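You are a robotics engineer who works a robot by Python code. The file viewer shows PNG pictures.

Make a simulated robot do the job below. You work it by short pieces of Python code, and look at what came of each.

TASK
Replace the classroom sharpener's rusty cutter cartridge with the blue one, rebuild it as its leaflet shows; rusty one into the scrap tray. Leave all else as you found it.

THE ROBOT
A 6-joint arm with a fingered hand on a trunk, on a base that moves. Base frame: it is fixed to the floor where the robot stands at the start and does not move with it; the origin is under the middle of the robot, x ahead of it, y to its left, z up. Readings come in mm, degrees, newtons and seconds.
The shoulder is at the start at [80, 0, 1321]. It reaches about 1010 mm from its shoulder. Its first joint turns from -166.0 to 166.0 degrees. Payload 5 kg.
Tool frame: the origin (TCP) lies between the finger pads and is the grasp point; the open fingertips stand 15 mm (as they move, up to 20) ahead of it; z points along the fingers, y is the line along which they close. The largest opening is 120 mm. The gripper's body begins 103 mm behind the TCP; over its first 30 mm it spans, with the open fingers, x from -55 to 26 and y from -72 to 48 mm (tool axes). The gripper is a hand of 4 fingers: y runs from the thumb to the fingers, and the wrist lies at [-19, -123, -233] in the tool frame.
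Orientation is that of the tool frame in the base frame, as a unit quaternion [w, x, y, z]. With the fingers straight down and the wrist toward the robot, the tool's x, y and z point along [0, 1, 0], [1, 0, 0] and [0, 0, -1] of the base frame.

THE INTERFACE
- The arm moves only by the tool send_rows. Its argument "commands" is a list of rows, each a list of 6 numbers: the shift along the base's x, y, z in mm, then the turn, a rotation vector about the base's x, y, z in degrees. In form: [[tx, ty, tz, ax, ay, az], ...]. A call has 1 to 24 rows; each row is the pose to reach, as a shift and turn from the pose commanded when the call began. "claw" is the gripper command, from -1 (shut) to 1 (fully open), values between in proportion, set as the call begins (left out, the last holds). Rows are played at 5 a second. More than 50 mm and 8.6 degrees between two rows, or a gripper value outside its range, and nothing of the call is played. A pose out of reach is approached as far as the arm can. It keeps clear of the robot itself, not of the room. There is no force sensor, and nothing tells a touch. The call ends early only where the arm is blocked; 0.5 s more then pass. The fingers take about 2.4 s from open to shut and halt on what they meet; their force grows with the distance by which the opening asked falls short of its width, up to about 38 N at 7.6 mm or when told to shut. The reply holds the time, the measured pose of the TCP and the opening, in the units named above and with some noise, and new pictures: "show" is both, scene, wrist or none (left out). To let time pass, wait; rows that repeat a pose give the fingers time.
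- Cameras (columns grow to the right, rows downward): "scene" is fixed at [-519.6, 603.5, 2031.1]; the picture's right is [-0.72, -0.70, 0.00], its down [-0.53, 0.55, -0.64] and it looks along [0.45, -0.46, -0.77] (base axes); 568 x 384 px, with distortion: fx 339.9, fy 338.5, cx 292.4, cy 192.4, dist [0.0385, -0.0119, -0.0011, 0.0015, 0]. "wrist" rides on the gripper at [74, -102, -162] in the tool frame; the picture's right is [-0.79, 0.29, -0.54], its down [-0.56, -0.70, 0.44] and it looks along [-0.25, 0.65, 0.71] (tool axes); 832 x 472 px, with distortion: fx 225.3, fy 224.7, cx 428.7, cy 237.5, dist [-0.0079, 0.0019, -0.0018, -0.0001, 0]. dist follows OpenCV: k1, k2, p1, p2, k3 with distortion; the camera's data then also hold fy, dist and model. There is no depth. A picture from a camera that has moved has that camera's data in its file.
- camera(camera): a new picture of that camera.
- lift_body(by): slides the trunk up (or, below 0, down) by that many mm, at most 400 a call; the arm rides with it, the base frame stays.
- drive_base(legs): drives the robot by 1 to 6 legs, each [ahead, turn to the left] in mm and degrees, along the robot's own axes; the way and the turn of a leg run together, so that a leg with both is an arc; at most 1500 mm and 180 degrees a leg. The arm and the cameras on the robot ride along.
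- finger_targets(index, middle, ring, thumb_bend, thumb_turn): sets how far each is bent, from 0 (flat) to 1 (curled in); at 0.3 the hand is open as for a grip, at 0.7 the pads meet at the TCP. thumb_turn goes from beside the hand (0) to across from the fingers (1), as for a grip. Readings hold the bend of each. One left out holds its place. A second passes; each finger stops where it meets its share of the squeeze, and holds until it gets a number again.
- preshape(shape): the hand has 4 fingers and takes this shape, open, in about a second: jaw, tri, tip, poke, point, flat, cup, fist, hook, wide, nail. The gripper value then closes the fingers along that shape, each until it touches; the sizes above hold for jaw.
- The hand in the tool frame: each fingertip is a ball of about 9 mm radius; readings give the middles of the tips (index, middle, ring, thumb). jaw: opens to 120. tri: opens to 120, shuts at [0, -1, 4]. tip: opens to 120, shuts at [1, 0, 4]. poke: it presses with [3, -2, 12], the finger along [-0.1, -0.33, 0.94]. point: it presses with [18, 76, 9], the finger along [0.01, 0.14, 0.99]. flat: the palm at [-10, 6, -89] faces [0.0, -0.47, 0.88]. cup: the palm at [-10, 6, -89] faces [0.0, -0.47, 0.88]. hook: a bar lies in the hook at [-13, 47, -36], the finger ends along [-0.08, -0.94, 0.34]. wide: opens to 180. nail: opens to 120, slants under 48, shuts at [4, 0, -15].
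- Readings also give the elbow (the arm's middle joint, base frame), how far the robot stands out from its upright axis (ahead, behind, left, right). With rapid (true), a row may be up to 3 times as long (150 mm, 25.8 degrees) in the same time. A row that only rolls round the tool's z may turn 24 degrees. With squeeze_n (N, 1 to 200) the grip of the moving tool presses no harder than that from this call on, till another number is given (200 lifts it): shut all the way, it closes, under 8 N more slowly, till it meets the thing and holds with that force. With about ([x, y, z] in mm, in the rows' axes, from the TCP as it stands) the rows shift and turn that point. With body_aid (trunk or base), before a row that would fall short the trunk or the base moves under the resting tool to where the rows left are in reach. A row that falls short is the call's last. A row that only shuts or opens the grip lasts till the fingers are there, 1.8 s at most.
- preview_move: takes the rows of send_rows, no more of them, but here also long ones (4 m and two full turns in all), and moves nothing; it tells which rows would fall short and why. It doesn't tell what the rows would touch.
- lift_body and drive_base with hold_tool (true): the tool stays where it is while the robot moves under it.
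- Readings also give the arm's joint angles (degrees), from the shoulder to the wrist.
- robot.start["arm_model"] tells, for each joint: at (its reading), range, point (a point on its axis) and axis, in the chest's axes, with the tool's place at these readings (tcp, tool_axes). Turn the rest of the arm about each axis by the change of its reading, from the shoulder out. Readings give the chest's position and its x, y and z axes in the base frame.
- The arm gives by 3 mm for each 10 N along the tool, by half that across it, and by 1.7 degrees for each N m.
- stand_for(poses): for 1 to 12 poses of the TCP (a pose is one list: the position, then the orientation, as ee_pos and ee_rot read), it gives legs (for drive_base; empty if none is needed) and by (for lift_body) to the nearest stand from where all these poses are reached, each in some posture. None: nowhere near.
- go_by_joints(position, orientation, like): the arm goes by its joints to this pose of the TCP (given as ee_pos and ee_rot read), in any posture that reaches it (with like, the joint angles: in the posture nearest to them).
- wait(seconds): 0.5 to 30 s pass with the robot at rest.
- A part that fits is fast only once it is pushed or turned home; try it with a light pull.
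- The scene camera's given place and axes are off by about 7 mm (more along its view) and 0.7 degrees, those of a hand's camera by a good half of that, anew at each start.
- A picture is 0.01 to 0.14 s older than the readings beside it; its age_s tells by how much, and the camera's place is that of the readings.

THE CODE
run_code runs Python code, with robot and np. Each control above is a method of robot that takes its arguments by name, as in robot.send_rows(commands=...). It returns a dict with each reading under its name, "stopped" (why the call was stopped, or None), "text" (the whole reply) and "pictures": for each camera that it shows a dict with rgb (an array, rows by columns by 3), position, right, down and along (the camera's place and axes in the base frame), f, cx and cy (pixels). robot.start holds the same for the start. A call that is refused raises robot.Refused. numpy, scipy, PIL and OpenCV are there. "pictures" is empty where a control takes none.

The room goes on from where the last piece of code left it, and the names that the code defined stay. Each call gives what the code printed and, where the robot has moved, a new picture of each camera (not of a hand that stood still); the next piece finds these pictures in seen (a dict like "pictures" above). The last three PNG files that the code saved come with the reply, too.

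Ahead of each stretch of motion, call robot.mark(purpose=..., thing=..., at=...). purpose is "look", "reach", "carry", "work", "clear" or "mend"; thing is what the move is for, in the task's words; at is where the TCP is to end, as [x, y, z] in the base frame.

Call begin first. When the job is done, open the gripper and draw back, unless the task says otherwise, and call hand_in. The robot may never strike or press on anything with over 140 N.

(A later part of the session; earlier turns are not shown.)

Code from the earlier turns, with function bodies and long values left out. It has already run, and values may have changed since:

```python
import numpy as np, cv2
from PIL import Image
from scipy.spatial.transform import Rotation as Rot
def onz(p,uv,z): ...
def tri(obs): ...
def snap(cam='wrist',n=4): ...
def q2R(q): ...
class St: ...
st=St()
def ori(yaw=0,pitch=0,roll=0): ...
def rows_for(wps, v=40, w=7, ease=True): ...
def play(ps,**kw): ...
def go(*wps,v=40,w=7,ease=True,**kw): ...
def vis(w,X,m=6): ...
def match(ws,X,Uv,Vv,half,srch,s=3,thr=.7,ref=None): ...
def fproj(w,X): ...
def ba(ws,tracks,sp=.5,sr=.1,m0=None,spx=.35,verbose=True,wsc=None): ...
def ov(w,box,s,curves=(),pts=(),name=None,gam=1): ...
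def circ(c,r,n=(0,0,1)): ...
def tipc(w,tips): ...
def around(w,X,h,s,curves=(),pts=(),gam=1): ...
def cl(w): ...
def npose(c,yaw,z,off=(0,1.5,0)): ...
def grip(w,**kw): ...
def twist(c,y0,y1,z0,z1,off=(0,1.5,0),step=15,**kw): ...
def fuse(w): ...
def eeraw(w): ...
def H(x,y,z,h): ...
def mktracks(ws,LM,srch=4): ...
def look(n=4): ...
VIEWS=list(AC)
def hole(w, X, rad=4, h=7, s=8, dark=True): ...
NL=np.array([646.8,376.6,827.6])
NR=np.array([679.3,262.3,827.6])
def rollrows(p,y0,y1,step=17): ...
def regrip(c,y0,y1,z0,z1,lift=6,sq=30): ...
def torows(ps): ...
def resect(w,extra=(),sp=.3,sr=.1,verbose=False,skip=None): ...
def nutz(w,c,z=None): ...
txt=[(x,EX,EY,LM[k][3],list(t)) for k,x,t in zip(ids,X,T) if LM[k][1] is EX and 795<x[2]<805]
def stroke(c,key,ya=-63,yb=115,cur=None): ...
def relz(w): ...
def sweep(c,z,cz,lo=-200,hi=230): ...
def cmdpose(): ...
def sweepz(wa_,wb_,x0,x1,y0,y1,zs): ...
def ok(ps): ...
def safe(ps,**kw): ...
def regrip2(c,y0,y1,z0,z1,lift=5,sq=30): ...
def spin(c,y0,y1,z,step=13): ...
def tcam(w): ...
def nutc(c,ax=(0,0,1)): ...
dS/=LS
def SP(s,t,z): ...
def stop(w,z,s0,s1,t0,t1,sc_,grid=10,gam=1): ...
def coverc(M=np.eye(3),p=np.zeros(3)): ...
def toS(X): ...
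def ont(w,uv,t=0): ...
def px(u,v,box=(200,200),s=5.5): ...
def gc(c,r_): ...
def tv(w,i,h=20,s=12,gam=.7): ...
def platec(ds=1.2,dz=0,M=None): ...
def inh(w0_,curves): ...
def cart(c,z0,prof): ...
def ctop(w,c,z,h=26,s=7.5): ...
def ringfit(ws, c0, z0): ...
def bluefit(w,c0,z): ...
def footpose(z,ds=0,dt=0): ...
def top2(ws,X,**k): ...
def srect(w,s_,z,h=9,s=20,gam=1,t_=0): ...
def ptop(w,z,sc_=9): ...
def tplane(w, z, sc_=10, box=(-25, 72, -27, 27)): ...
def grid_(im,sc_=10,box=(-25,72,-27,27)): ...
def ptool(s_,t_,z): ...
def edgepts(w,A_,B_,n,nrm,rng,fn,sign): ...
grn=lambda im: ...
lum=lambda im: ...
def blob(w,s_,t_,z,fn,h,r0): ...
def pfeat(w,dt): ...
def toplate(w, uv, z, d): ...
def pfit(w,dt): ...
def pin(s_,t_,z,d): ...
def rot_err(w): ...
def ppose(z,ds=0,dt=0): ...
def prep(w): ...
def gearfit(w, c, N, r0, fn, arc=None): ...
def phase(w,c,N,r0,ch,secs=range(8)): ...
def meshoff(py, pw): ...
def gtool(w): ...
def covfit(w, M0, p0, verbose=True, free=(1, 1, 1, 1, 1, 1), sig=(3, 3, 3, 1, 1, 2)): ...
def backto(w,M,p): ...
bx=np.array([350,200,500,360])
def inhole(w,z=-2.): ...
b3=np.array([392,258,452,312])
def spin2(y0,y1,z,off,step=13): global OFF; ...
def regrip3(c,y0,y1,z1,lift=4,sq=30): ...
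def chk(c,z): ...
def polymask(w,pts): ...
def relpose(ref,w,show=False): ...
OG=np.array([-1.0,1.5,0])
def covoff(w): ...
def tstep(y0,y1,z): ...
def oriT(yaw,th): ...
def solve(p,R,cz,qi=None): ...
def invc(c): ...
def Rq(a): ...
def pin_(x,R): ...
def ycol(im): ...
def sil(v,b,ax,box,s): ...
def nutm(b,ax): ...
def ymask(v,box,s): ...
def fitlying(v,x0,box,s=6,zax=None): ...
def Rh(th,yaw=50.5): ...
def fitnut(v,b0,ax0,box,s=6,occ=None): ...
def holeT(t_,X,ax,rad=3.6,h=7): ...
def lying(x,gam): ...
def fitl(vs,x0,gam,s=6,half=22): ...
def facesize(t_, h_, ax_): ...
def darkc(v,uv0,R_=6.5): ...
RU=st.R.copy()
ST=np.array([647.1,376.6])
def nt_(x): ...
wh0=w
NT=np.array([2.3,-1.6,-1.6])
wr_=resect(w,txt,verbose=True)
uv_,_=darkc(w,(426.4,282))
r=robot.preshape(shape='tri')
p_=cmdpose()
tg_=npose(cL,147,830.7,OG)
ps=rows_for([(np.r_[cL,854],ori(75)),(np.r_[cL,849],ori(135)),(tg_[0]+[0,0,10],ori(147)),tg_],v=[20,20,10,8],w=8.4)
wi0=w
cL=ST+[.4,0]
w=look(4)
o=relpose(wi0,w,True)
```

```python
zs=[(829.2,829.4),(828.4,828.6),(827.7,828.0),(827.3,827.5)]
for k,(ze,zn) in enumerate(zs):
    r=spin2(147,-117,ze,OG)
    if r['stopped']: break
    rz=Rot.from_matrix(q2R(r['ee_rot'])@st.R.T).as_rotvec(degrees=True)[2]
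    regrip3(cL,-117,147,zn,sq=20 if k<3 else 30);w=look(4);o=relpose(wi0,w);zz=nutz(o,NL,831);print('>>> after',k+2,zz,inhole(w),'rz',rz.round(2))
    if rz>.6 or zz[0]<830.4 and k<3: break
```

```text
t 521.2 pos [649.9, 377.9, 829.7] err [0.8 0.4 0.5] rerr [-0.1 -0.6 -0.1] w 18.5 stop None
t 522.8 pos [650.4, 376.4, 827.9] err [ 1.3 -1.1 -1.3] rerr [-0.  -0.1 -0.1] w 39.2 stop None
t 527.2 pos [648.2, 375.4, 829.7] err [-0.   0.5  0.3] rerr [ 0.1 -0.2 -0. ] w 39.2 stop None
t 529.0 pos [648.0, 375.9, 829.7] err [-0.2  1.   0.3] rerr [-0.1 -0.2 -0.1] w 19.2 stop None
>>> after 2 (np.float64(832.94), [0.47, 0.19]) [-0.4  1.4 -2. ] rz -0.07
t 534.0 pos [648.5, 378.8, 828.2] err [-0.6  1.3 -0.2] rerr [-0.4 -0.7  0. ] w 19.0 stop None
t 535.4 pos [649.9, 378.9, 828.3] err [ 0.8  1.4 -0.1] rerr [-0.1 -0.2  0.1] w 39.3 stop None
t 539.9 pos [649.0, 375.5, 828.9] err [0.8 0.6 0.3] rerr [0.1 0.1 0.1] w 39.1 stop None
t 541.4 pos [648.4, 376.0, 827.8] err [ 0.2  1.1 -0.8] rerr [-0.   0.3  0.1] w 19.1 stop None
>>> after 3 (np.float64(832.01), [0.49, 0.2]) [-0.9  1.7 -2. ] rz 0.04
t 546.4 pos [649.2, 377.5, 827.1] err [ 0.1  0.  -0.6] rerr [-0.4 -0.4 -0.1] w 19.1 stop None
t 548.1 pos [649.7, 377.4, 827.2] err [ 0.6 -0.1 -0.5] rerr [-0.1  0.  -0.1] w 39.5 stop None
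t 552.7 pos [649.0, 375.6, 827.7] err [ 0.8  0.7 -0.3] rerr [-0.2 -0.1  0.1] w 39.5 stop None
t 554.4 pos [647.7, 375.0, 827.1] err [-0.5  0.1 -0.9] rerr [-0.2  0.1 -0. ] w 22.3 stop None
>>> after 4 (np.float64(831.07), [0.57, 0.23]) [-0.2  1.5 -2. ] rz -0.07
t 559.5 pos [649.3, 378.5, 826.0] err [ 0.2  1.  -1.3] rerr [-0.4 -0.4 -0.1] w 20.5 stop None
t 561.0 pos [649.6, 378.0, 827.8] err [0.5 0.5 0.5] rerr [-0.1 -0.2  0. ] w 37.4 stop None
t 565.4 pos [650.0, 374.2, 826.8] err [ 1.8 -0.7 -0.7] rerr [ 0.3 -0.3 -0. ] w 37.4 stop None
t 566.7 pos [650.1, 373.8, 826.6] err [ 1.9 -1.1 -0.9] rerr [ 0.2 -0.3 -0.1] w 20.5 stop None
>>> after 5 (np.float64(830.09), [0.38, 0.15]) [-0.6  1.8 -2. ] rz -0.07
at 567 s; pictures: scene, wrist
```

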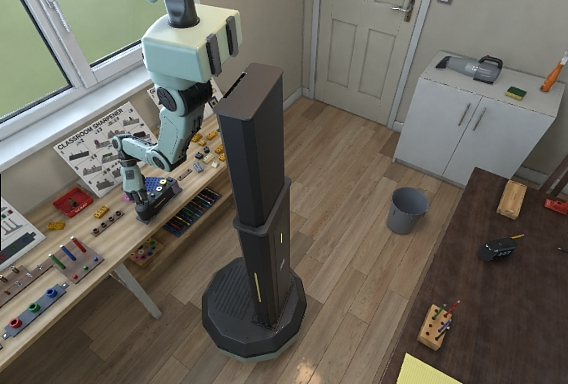

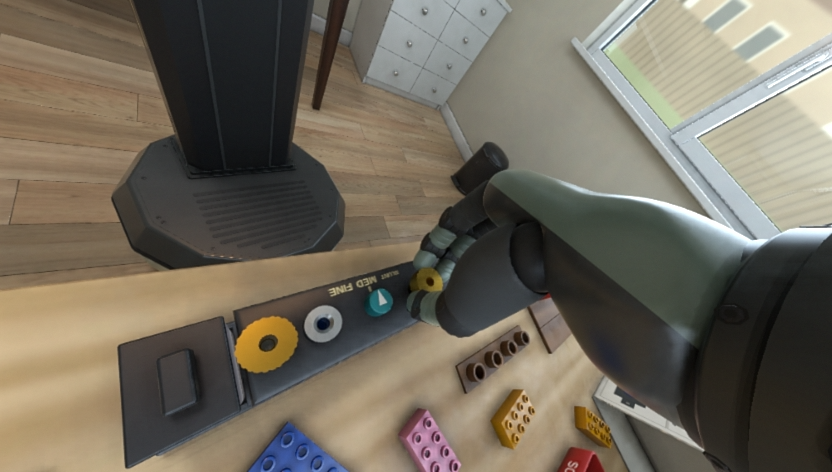

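```python
y=147
for y1 in (-8,-33,-55,-75,-95,-115):
    o,c=tstep(y,y1,827.0);y=y1
    rz=Rot.from_matrix(o['R']@st.R.T).as_rotvec(degrees=True)[2];rz2=Rot.from_matrix(q2R(st.r['ee_rot'])@st.R.T).as_rotvec(degrees=True)[2]
    if (rz+rz2)/2>.8 or (len(c) and max(abs(v[1][1]+.4) for v in c)>2): break
print(y)
```

```text
t 570.5 pos [646.1, 377.2, 827.3] err [-0.1 -0.6  0.3] rerr [ 0.2 -0.1 -0.2] w 18.0 stop None
  yaw -8 cover [] rot [ 0.1 -0.2 -0.1] tips [12.4, 17.0, 4.1] [-11.3, 18.4, 3.8] [-1.3, -18.0, 3.3] inhole [ 0.7  2.3 -2. ]
t 571.6 pos [646.7, 380.1, 826.1] err [-0.1  1.8 -0.9] rerr [ 0.3 -0.1  0.1] w 17.3 stop None
  yaw -33 cover [] rot [ 0.2 -0.1  0.1] tips [12.4, 17.0, 4.1] [-11.6, 18.8, 3.6] [-1.3, -18.0, 3.3] inhole [-1.2  1.5 -2. ]
t 572.7 pos [647.4, 380.3, 826.5] err [-0.1  1.9 -0.5] rerr [ 0.2 -0.3  0.2] w 17.3 stop None
  yaw -55 cover [] rot [ 0.2 -0.3  0.2] tips [12.4, 17.0, 4.1] [-11.6, 18.8, 3.6] [-1.2, -17.9, 2.8] inhole [-1.2  1.8 -2. ]
t 573.7 pos [648.1, 379.8, 826.5] err [ 0.   1.5 -0.5] rerr [ 0.  -0.3  0.4] w 17.3 stop None
  yaw -75 cover [] rot [ 0.1 -0.2  0.4] tips [12.3, 15.6, 3.6] [-11.6, 18.8, 3.6] [-3.1, -17.4, 3.1] inhole [-1.7  2.  -2. ]
t 574.9 pos [650.8, 378.9, 826.5] err [ 2.2  0.9 -0.5] rerr [ 0.1 -0.3  0.5] w 17.2 stop None
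  yaw -95 cover [] rot [ 0.2 -0.2  0.6] tips [12.3, 15.6, 3.6] [-12.8, 20.4, 3.4] [-3.3, -17.7, 2.9] inhole [-3.1  0.5 -2. ]
t 575.9 pos [649.8, 373.8, 825.1] err [ 0.8 -3.7 -1.9] rerr [-0.4  0.1  0.3] w 15.5 stop None
  yaw -115 cover [] rot [-0.5 -0.1  0.1] tips [10.8, 12.4, 2.1] [-11.1, 13.8, 3.4] [14.4, 4.9, -4.7] inhole [-8.6  1.2 -2. ]
-115
at 576 s; pictures: scene, wrist
```

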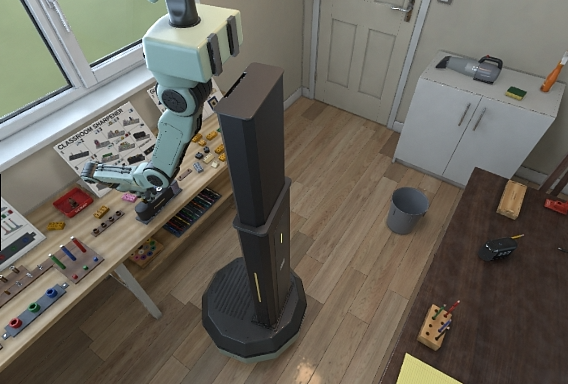

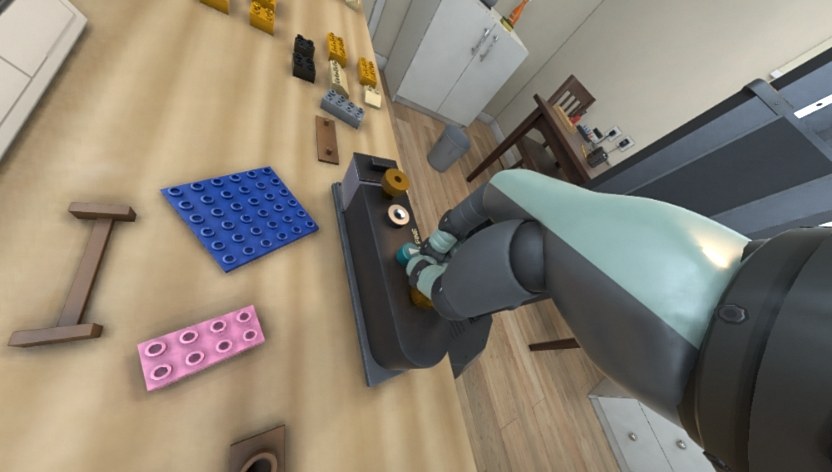

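```python
robot.mark(purpose="mend",thing="left thumb nut",at=[647.1,376.6,825.5])
play([(st.p.copy(),st.R.copy())],claw=cl(42))
print(st.r['fingertips'])
mid=np.r_[cL,833]
play([(mid,ori(-115))]+rollrows(mid,-115,55,step=19)+[npose(cL,55,828,OG),npose(cL,55,825.5,OG)])
w=look(4);wj0=w;o=resect(w,txt,verbose=True);uv_,_=darkc(w,fproj(o,np.r_[ST,827.2][None])[0]);print(o['ee'],[onz(o,uv_,z).round(1) for z in (826.2,827.2,828.2)],(np.r_[ST,827.2]-o['ee'])@o['R'])
print(covoff(w)[1])
Image.fromarray(ov(o,np.array([340,190,500,350]),6,nutc(np.r_[ST,827.2],(0,0,-1))+coverc()[:1],gam=.7)).save('a.png')
```

```text
t 577.3 pos [651.7, 377.8, 829.5] err [2.7 0.3 2.5] rerr [-0.3 -0.4 -0.3] w 42.2 stop None
[[11.1, 27.2, 5.5], [-12.0, 29.8, 5.5], [-33.5, -7.9, -65.1], [0.0, -32.4, 4.7]]
t 581.0 pos [645.6, 375.6, 826.0] err [-0.2 -0.3  0.5] rerr [ 0.3  0.  -0. ] w 41.3 stop None
resect 5 [0.55, -0.03, -0.08, -0.08, -0.11, 0.02]
[646.2 375.6 825.9] [array([648.5, 380. , 826.2]), array([647.8, 379.7, 827.2]), array([647. , 379.4, 828.2])] [-0.2  1.4 -1.3]
[]
at 581 s; pictures: scene, wrist, a.png
```

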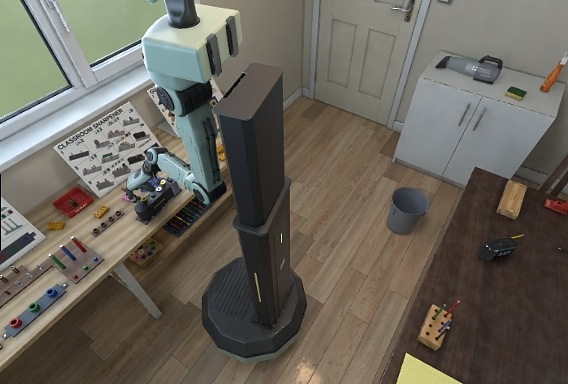

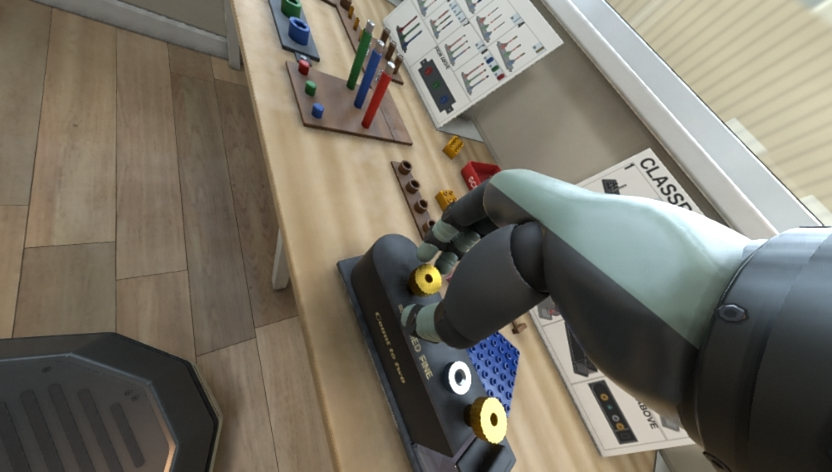

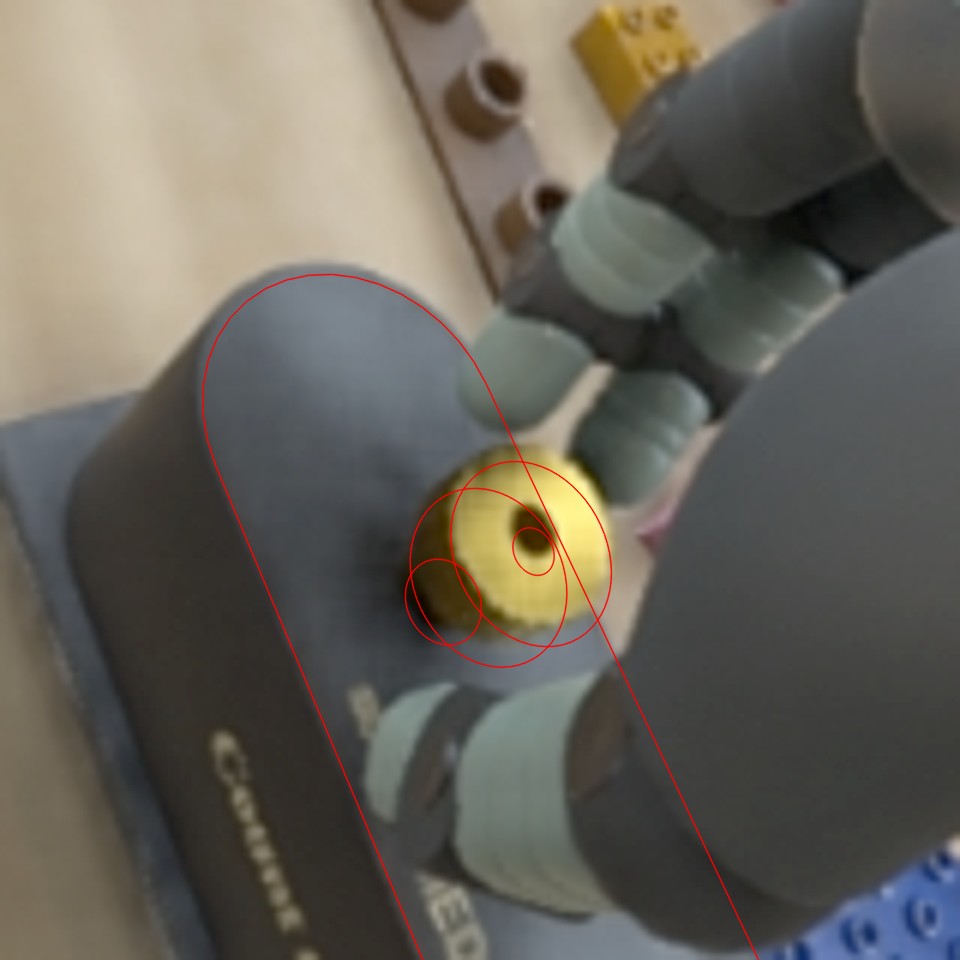

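```python
uvr,_=darkc(w,(489,420),R_=8);print('right nut',onz(o,uvr,827.2),NR)
cL2=np.array([647.6,379.5])+[-.2,0]
play([npose(cL2,55,825.5,OG)]*2,claw=-1,squeeze_n=30)
grip(0,squeeze_n=30);grip(0,squeeze_n=30)
print(st.r['fingertips'])
wj1=look(4);print(inhole(wj1))
y=55
for y1 in (40,25):
    spin2(y,y1,825.5,OG,step=6);y=y1
    w=look(4);o=relpose(wj1,w);o2=resect(w)
    print('  yaw',y1,Rot.from_matrix(o2['R']@st.R.T).as_rotvec(degrees=True).round(2),st.r['fingertips'],inhole(w))
    if Rot.from_matrix(q2R(st.r['ee_rot'])@st.R.T).as_rotvec(degrees=True)[2]>.8: break
Image.fromarray(np.hstack([ov(tcam(v),b3,9,gam=.7) for v in (wj1,w)])).save('a.png')
```

```text
Traceback (most recent call last):
  File "code170", line 1, in <module>
    uvr,_=darkc(w,(489,420),R_=8);print('right nut',onz(o,uvr,827.2),NR)
          ~~~~~^^^^^^^^^^^^^^^^^^
  File "code161", line 12, in darkc
    (cx,cy),ab_,an=cv2.fitEllipse(np.array(P,np.float32));c=np.array([cx,cy])
                   ~~~~~~~~~~~~~~^^^^^^^^^^^^^^^^^^^^^^^^
cv2.error: OpenCV(4.12.0) /io/opencv/modules/imgproc/src/shapedescr.cpp:361: error: (-201:Incorrect size of input array) There should be at least 5 points to fit the ellipse in function 'fitEllipseNoDirect'
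at 581 s; pictures: none, as the robot has not moved
```

```python
print('right nut',hole(o,onz(o,(492,420),827.2),4,8),NR)
Image.fromarray(np.vstack([stop(o,827.2,-70,185,-40,40,4.5,gam=.7),stop(o,800.7,-70,185,-40,40,4.5,gam=.7),stop(resect(wh0,txt),800.7,-70,185,-40,40,4.5,gam=.7)])).save('b.png')
```

```text
right nut [679.6 264.7 827.2] [679.3 262.3 827.6]
at 581 s; pictures: b.png
```

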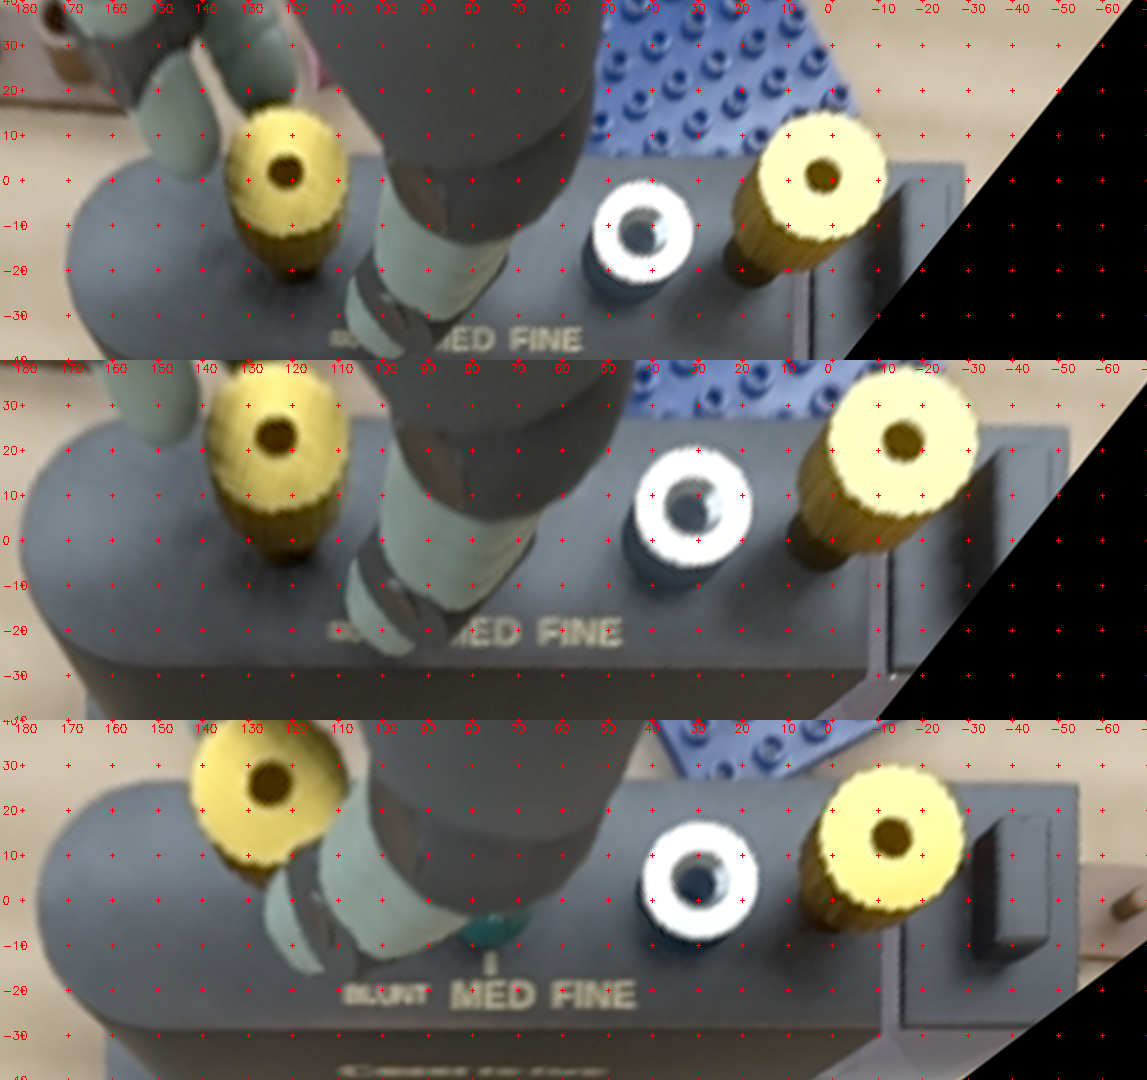

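```python
cL2=np.array([647.3,379.6])
play([npose(cL2,55,825.3,OG)]*2,claw=-1,squeeze_n=30)
grip(0,squeeze_n=30)
print(st.r['fingertips'])
wj1=look(4);print(inhole(wj1))
y=55
for y1 in (41,28):
    spin2(y,y1,825.3,OG,step=6);y=y1
    w=look(4);o2=resect(w)
    print('  yaw',y1,Rot.from_matrix(o2['R']@st.R.T).as_rotvec(degrees=True).round(2),st.r['fingertips'],inhole(w),hole(o2,np.r_[679.6,264.7,827.2],4,8))
    if Rot.from_matrix(q2R(st.r['ee_rot'])@st.R.T).as_rotvec(degrees=True)[2]>.75: break
Image.fromarray(np.hstack([ov(tcam(v),b3,9,gam=.7) for v in (wj1,w)])).save('a.png')
```

```text
t 581.9 pos [646.0, 379.0, 825.4] err [0.4 0.1 0.1] rerr [ 0.2 -0.1 -0.1] w 20.7 stop None
t 582.6 pos [646.4, 379.2, 824.6] err [ 0.8  0.3 -0.7] rerr [ 0.4  0.1 -0.2] w 16.9 stop None
[[12.0, 15.8, 4.6], [-12.3, 16.6, 4.6], [-32.6, -7.8, -70.9], [0.1, -19.0, 2.7]]
[-0.3  1.1 -2. ]
t 583.7 pos [644.8, 381.2, 824.8] err [-0.7  1.8 -0.5] rerr [ 0.4 -0.   0.3] w 14.6 stop None
  yaw 41 [ 0.1 -0.2  0.3] [[11.7, 13.8, 5.2], [-11.5, 17.9, 3.7], [-33.8, -5.1, -76.6], [-3.6, -18.9, 3.5]] [-2.   1.5 -2. ] [678.8 265.2 827.2]
t 585.0 pos [645.3, 381.8, 824.3] err [-0.2  2.  -1. ] rerr [ 0.2 -0.3  0.8] w 13.9 stop None
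  yaw 28 [ 0.2 -0.4  0.7] [[12.4, 13.4, 4.8], [-9.0, 18.7, 5.4], [-33.8, -5.1, -76.6], [-7.3, -18.2, 2.4]] [-1.7  1.5 -2. ] [678.3 265.5 827.2]
at 585 s; pictures: scene, wrist, a.png
```

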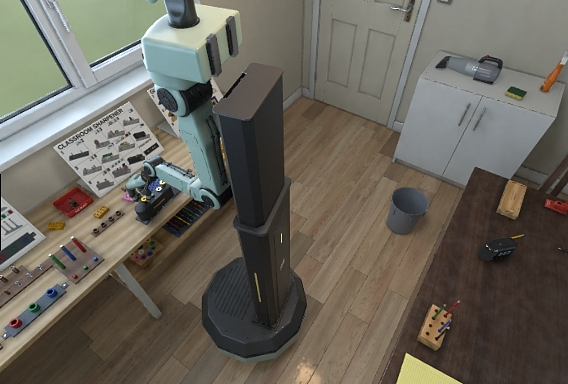

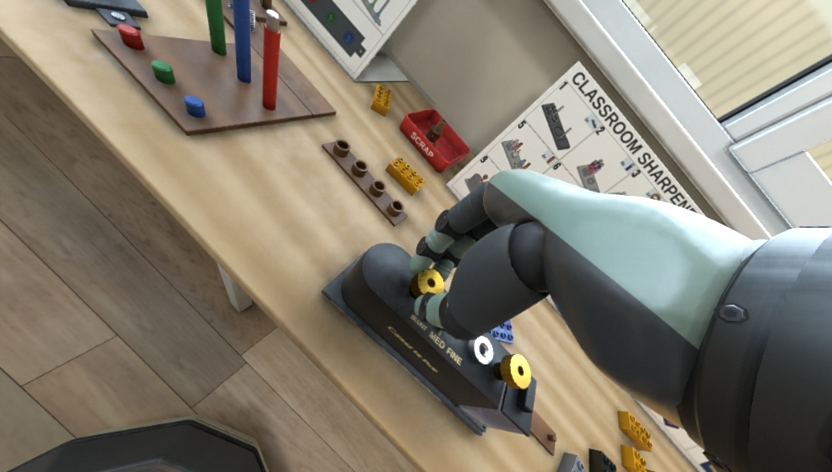

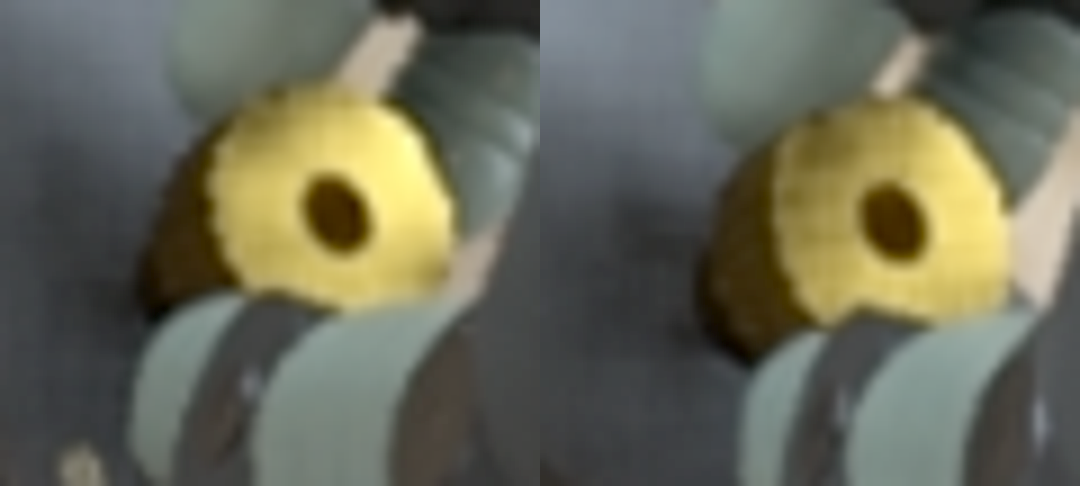

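```python
pe=np.array([650,290,915.])
robot.mark(purpose="clear",thing="left thumb nut",at=pe.tolist())
play([(st.p.copy(),st.R.copy())],claw=cl(42))
go((np.r_[st.p[:2],850],ori(27)),v=14,ease=False)
ps=rows_for([(np.array([647,360,885.]),ori(25)),(pe,ori(22))],v=30)
safe(ps,claw=1)
robot.wait(seconds=1.5)
st.r=robot.wait(seconds=.5)
w=look(8);wz=resect(w,verbose=True);print(st.r['gripper_width'])
v3=resect(VIEWS[3])
Image.fromarray(np.vstack([stop(wz,827.2,-70,185,-40,40,4.5,gam=.7),stop(v3,827.2,-70,185,-40,40,4.5,gam=.7),stop(wz,815,-70,185,-40,40,4.5,gam=.7),stop(v3,815,-70,185,-40,40,4.5,gam=.7)])).save('b.png')
Image.fromarray(np.vstack([wz['rgb'],v3['rgb']])).save('a.png')
```

```text
t 586.5 pos [647.0, 381.5, 824.4] err [ 1.5  1.7 -0.9] rerr [ 0.2 -0.1  0.2] w 41.8 stop None
t 587.4 pos [645.9, 381.2, 849.4] err [ 0.4  1.4 -0.6] rerr [ 0.1 -0.2 -0.2] w 42.4 stop None
t 588.9 pos [650.6, 290.3, 915.9] err [0.6 0.3 0.9] rerr [ 0.2 -0.3  0. ] w 112.7 stop None
resect 31 [-0.06, -0.23, -0.33, -0.22, 0.09, 0.08]
117.8
at 591 s; pictures: scene, wrist, b.png, a.png
```

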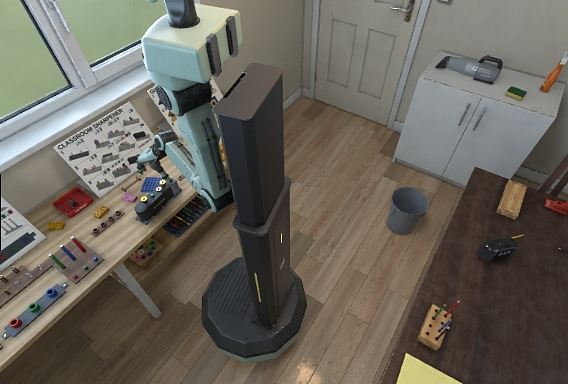

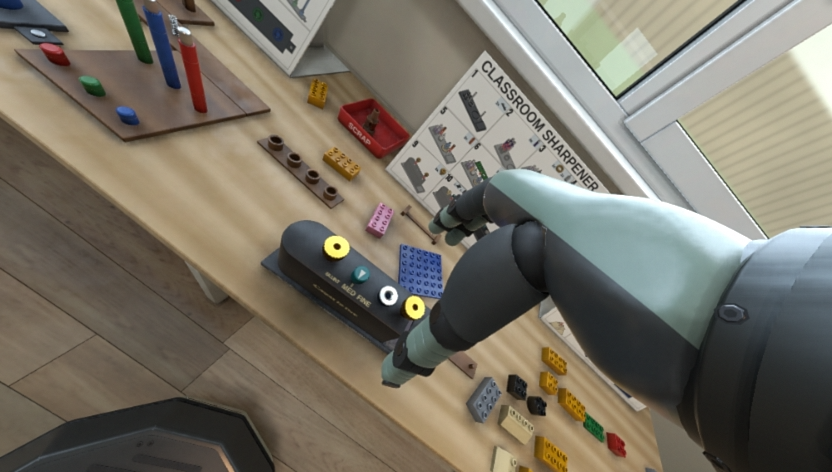

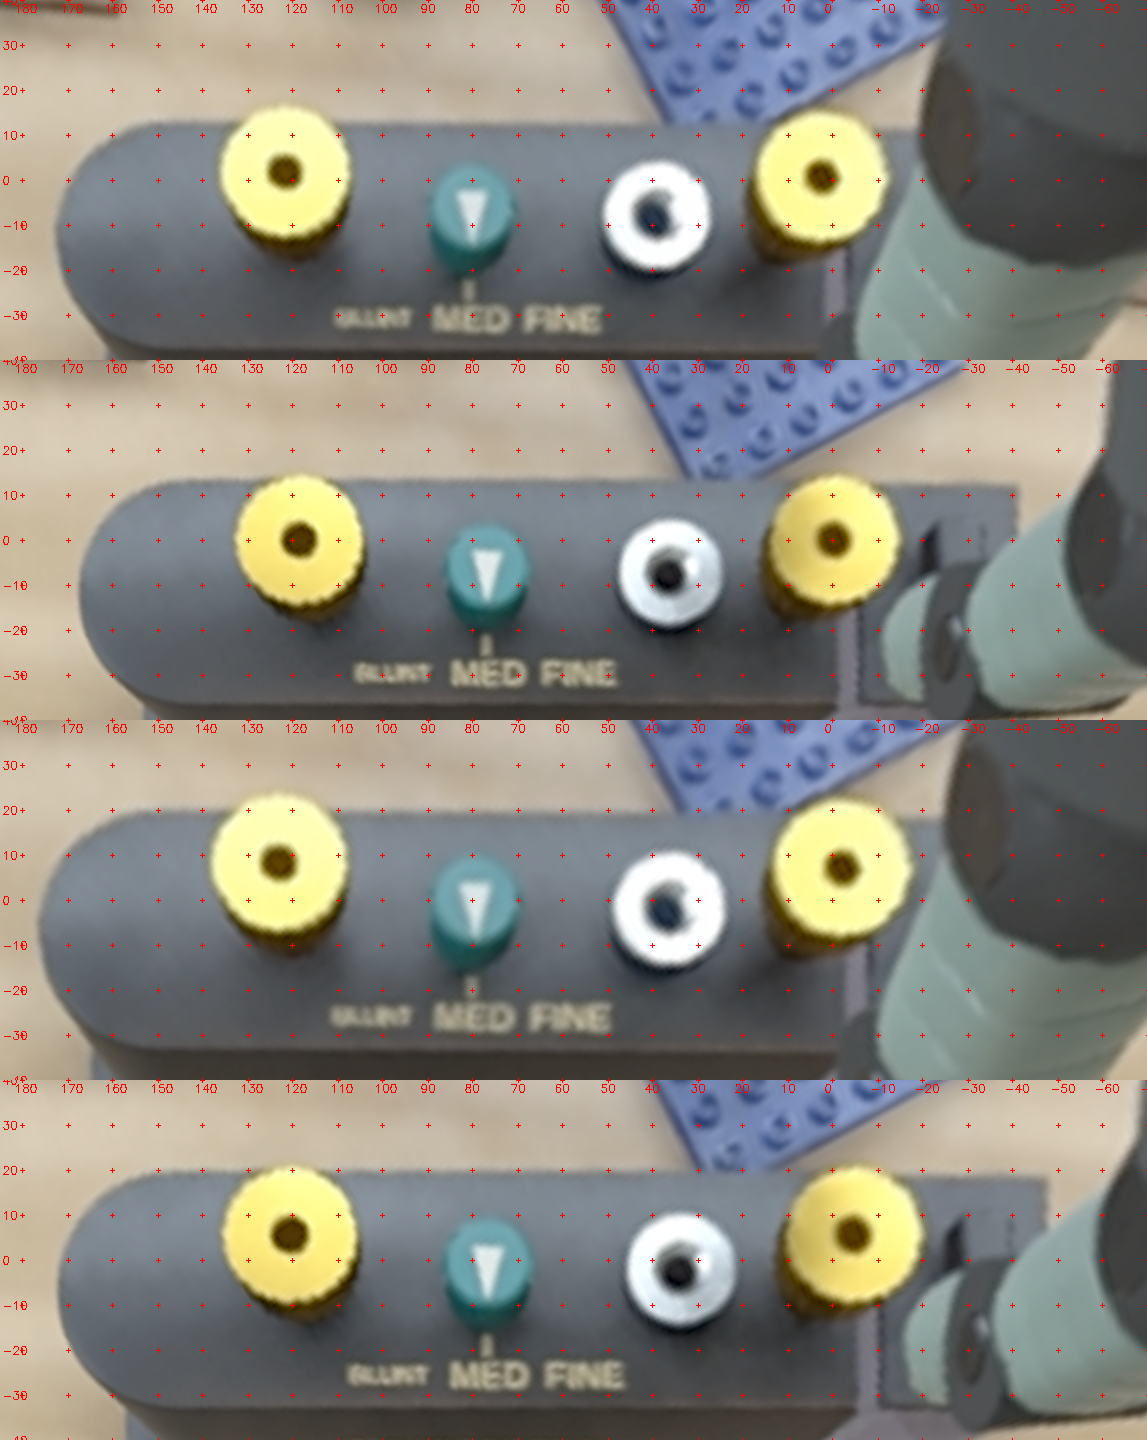

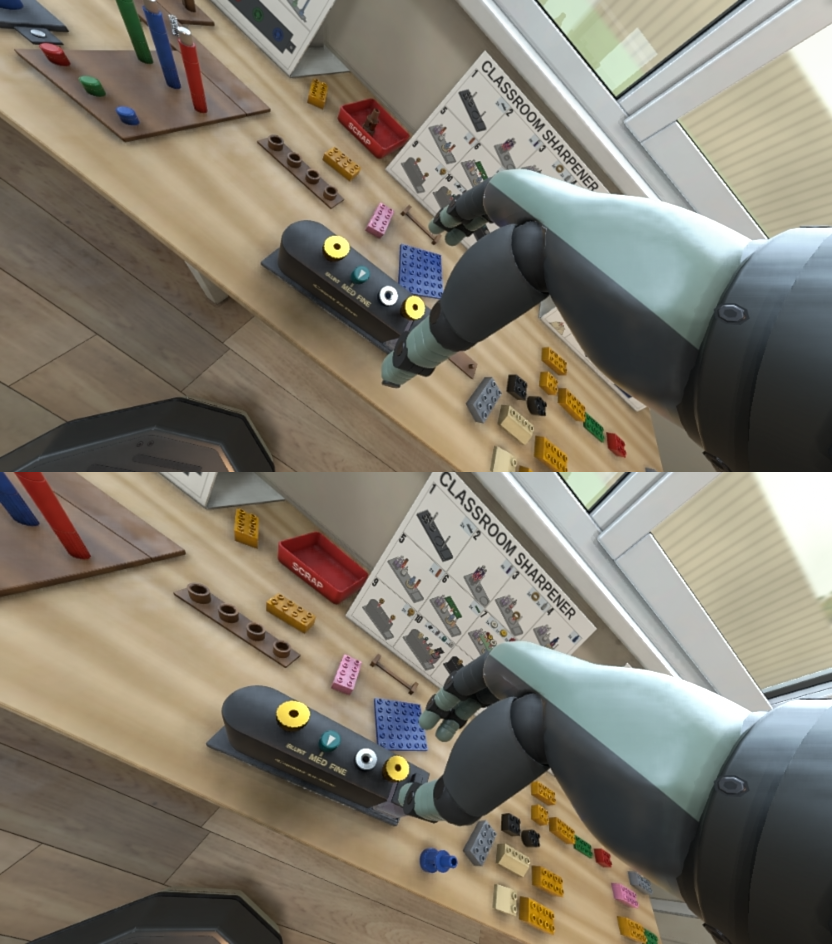

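```python
oj=resect(wj0)
for nm,c_ in (('left',(647.3,379.6)),('right',(679.3,264.8))):
    obs=[]
    for v in (wz,oj,o2):
        h_=hole(v,np.r_[c_,827.2],4,7);obs.append((v,fproj(v,h_[None])[0]))
    print(nm,tri(obs))
for x,u,v,h,vs in txt:
    t=match([v3,wz],x,u,v,h,7,thr=.6,ref=0)
    if 1 in t: print(np.round(toS(x),1),(toS(onz(wz,t[1],x[2]))-toS(x)).round(2))
for c_ in (NL,NR): print(toS(hole(wz,np.r_[c_[:2],827.2]+2.5*dS,4,7))-toS(hole(v3,np.r_[c_[:2],827.2],4,7)))
sz=snap('scene',8);s0_=robot.start['pictures']['scene']
bb=(0,120,260,330)
Image.fromarray(np.hstack([np.array(Image.fromarray(s_['rgb']).crop(bb).resize((910,735),Image.BICUBIC)) for s_ in (s0_,sz)])).save('a.png')
Image.fromarray(np.hstack([ov(wz,np.array([325,85,425,170]),6),ov(o2,np.array([440,340,560,440]),5.1)[:510]])).save('b.png')
```

```text
left (array([649.2, 380.6, 824.5]), [0.1, 0.4, 0.3])
right (array([679.8, 264.6, 826.3]), [0.1, 0.4, 0.4])
[ 75.4 -21.4 800.8] [2.7 0.6 0. ]
[ 59.3 -19.7 800.7] [2.8 0.6 0. ]
[106.  -19.9 800.7] [2.9 0.7 0. ]
[3.2 1.8 0. ]
[2.5 0.6 0. ]
Traceback (most recent call last):
  File "code174", line 14, in <module>
    Image.fromarray(np.hstack([ov(wz,np.array([325,85,425,170]),6),ov(o2,np.array([440,340,560,440]),5.1)[:510]])).save('b.png')
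                    ~~~~~~~~~^^^^^^^^^^^^^^^^^^^^^^^^^^^^^^^^^^^^^^^^^^^^^^^^^^^^^^^^^^^^^^^^^^^^^^^^^^^^^^^^^^^^
ValueError: all the input array dimensions except for the concatenation axis must match exactly, but along dimension 0, the array at index 0 has size 510 and the array at index 1 has size 509
at 591 s; pictures: a.png
```

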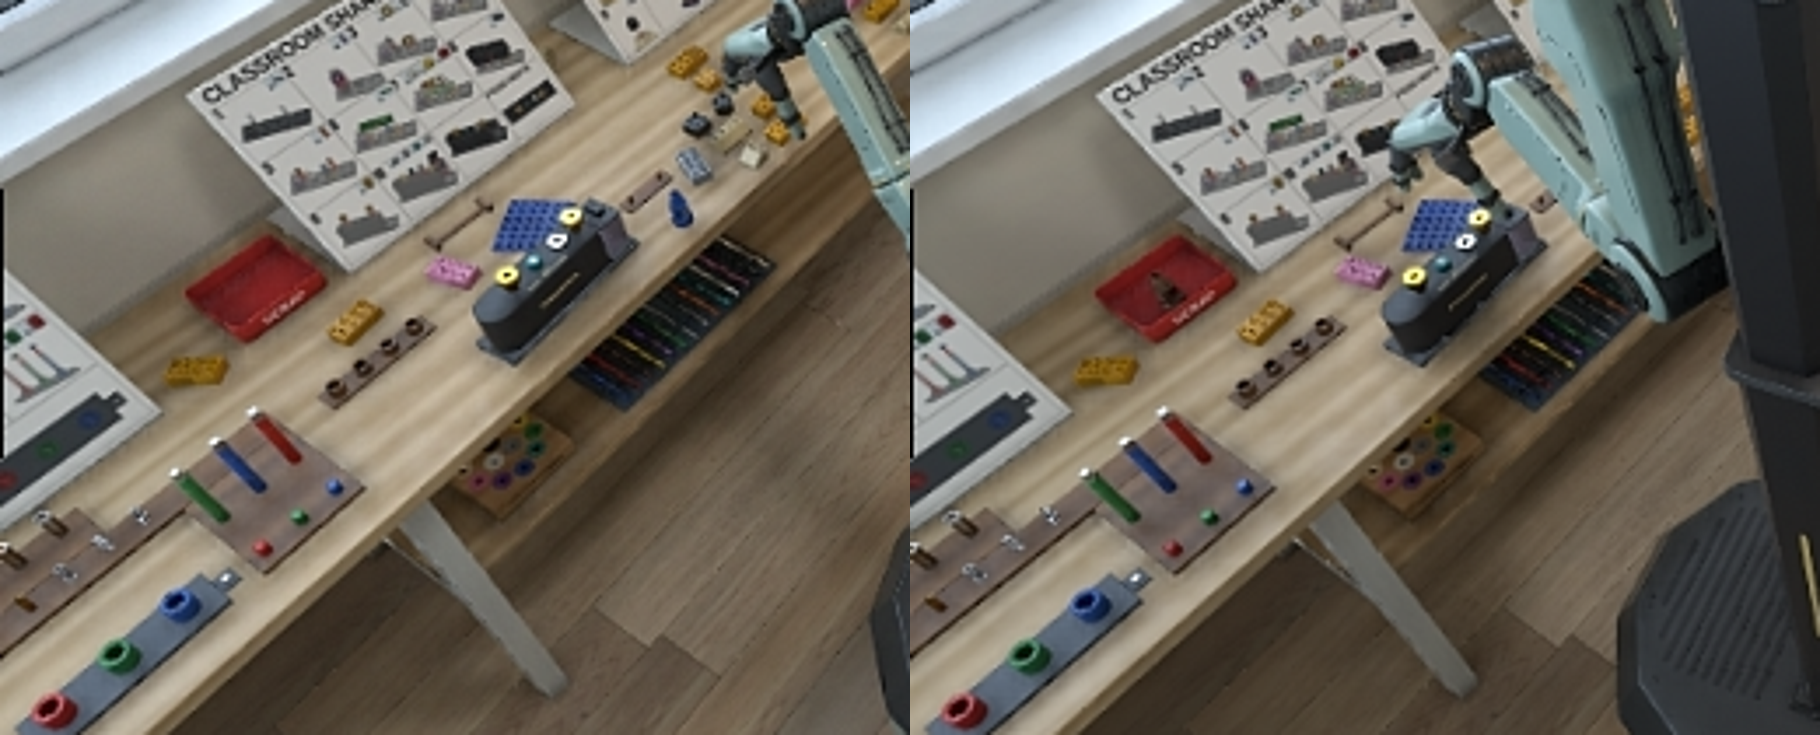

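```python
def yawof(v): return np.degrees(np.arctan2(v['R'][1,1],v['R'][0,1]))
L_=[i for i,v in enumerate(VIEWS) if i>110 and np.linalg.norm(v['ee'][:2]-ST)<6 and v['ee'][2]<828 and -100<yawof(v)<0]
R_i=[i for i,v in enumerate(VIEWS) if i>110 and np.linalg.norm(v['ee'][:2]-NR[:2])<7 and v['ee'][2]<828 and -95<yawof(v)<35]
for nm,ii,c_ in (('left',L_,ST),('right',R_i,NR[:2])):
    obs=[]
    for i in ii:
        v=resect(VIEWS[i],sp=.7);h_=hole(v,np.r_[c_,827.2],4,7);obs.append((v,fproj(v,h_[None])[0]));print('  ',round(yawof(v)),h_.round(1))
    print(nm,tri(obs))
# heights of both nuts in the original pictures, and now, by the same two-sided measure
for nm,c_ in (('left',ST),('right',NR[:2])):
    obs=[]
    for i in (0,1,3,4):
        v=resect(VIEWS[i])
        if vis(v,[np.r_[c_,827.2]]): h_=hole(v,np.r_[c_,827.2],4,7);obs.append((v,fproj(v,h_[None])[0]))
    print('orig',nm,tri(obs) if len(obs)>1 else len(obs))
Image.fromarray(np.hstack([around(oj,np.r_[647.3,379.6,812],26,10,[circ([647.5,379.6,800.7],7.8),circ([647.5,379.6,827.2],13.9)],gam=.55),around(oj,np.r_[679.5,264.8,812],26,10,[circ([679.5,264.8,800.7],7.8),circ([679.5,264.8,827.2],13.9)],gam=.55)])).save('a.png')
Image.fromarray(ov(wz,np.array([325,85,425,170]),6)).save('b.png')
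```

```text
-8 [648.5 378.3 827.2]
   -33 [647.2 376.2 827.2]
   -55 [647.7 376.2 827.2]
   -75 [647.7 376.6 827.2]
   -94 [647.1 378.8 827.2]
left (array([647.6, 378.3, 828.7]), [0.8, 1.2, 0.7, 0.8, 1.2])
   30 [679.5 260.9 827.2]
   5 [680.  262.2 827.2]
   -20 [679.7 262.1 827.2]
   -45 [679.1 262.7 827.2]
   -69 [679.1 262.2 827.2]
   -89 [679.1 264.  827.2]
right (array([679.3, 262.2, 827.1]), [1.4, 0.6, 0.4, 0.3, 0.3, 1.5])
orig left (array([646.2, 376.9, 828.4]), [2.1, 0.6, 0.9, 1.0])
orig right (array([679.2, 262.3, 827.6]), [0.1, 0.2, 0.1])
at 591 s; pictures: a.png, b.png
```

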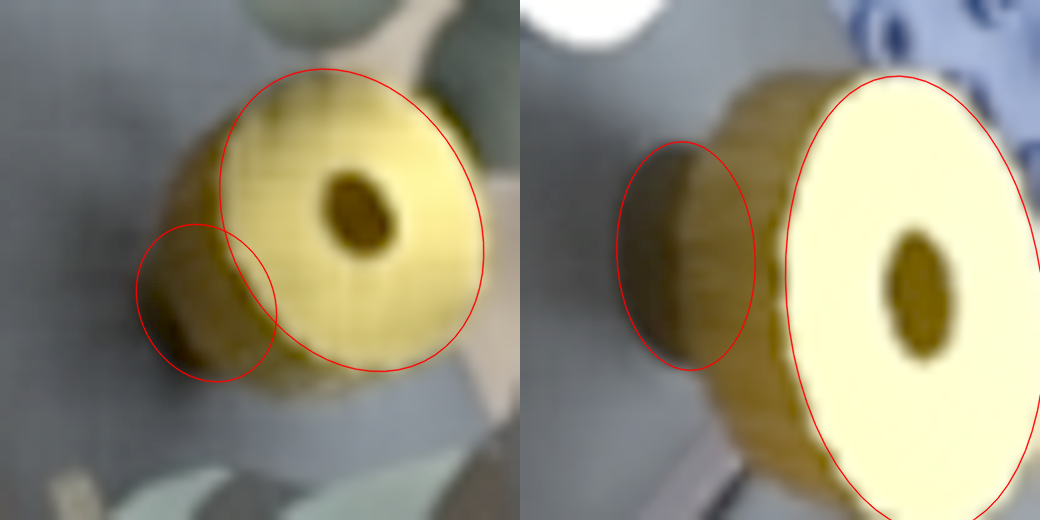

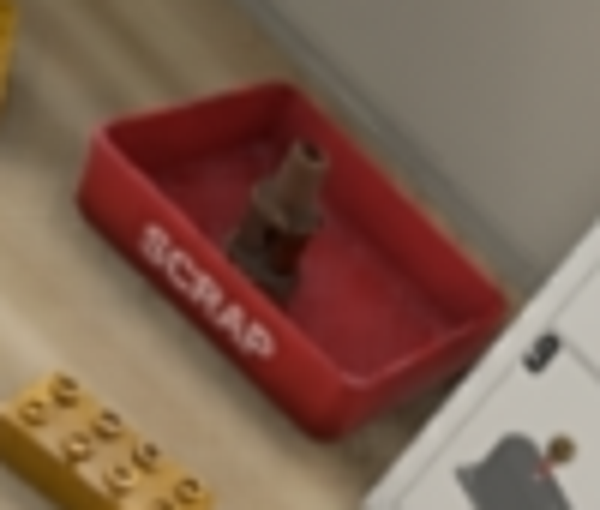

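```python
pe=np.array([570,270,985.])
robot.mark(purpose="clear",thing="classroom sharpener",at=pe.tolist())
safe(rows_for([(pe,ori(22))],v=32))
print(st.r['gripper_width'])
```

```text
would fall short: row 3, 4, 5 (row 3: the arm would meet the robot's body; short by 5.0 mm and 0.0 degrees; the last pose is in reach with the trunk moved by -100.0 mm; with body_aid the robot looks for a place from which the rows are in reach)
fingertips at the last pose, as now bent (base frame): [[629.0, 307.0, 981.0], [639.0, 285.0, 981.0], [574.0, 236.0, 1050.0], [506.0, 244.0, 983.0]]
Traceback (most recent call last):
  File "code176", line 3, in <module>
    safe(rows_for([(pe,ori(22))],v=32))
    ~~~~^^^^^^^^^^^^^^^^^^^^^^^^^^^^^^^
  File "code36", line 8, in safe
    assert ok(ps),'not in reach'
           ~~^^^^
AssertionError: not in reach
at 591 s; pictures: scene, wrist
```

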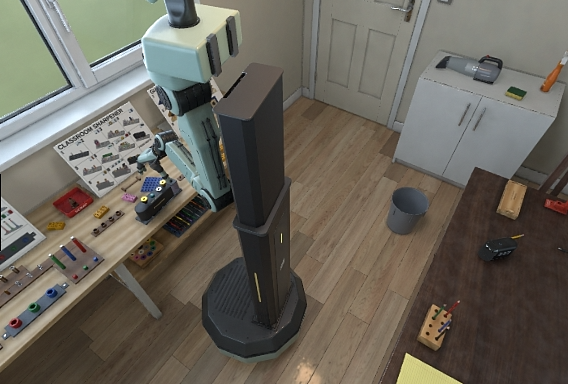

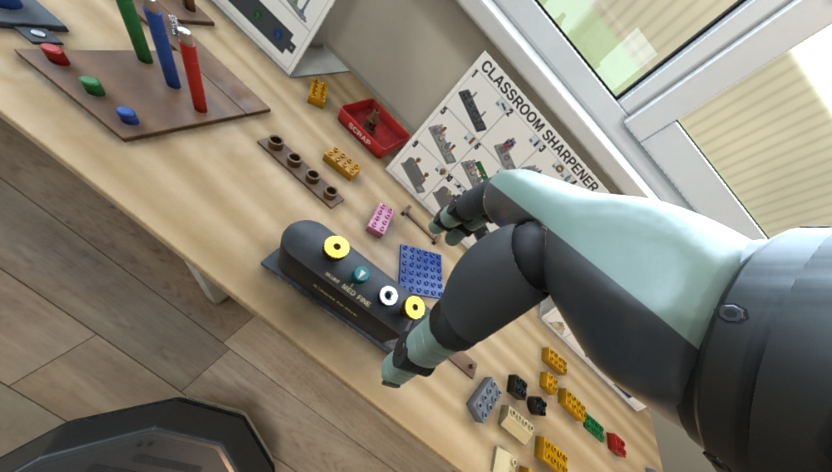

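```python
pe=np.array([660,290,985.])
robot.mark(purpose="clear",thing="classroom sharpener",at=pe.tolist())
safe(rows_for([(pe,ori(22))],v=30))
print(st.r['gripper_width'])
```

```text
t 592.1 pos [661.0, 290.5, 986.3] err [1.  0.5 1.3] rerr [ 0.1 -0.2  0. ] w 117.8 stop None
117.8
at 592 s; pictures: scene, wrist
```

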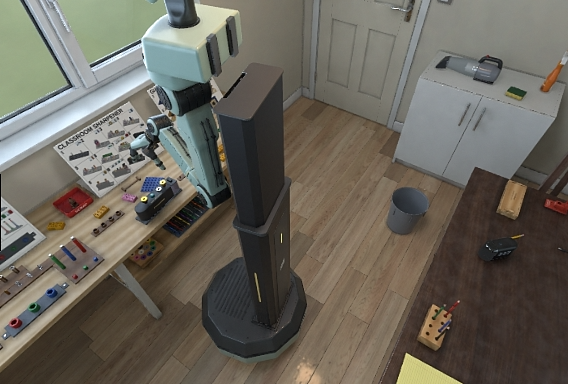

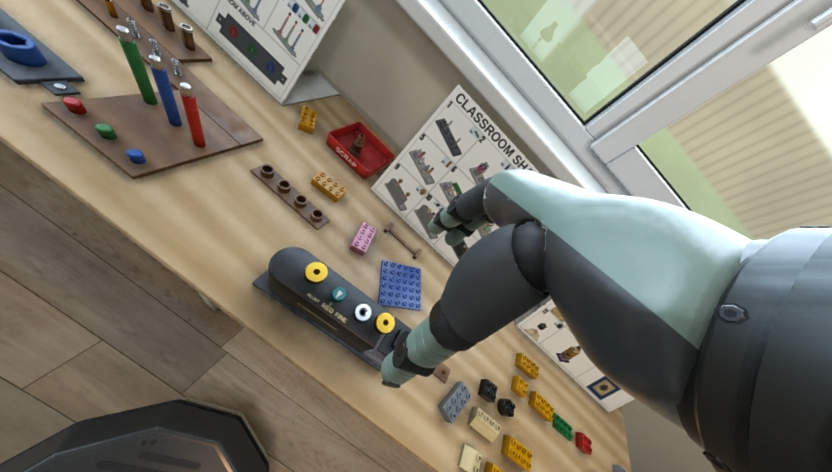

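Request:
hand_in()

```text
Handed in.
```

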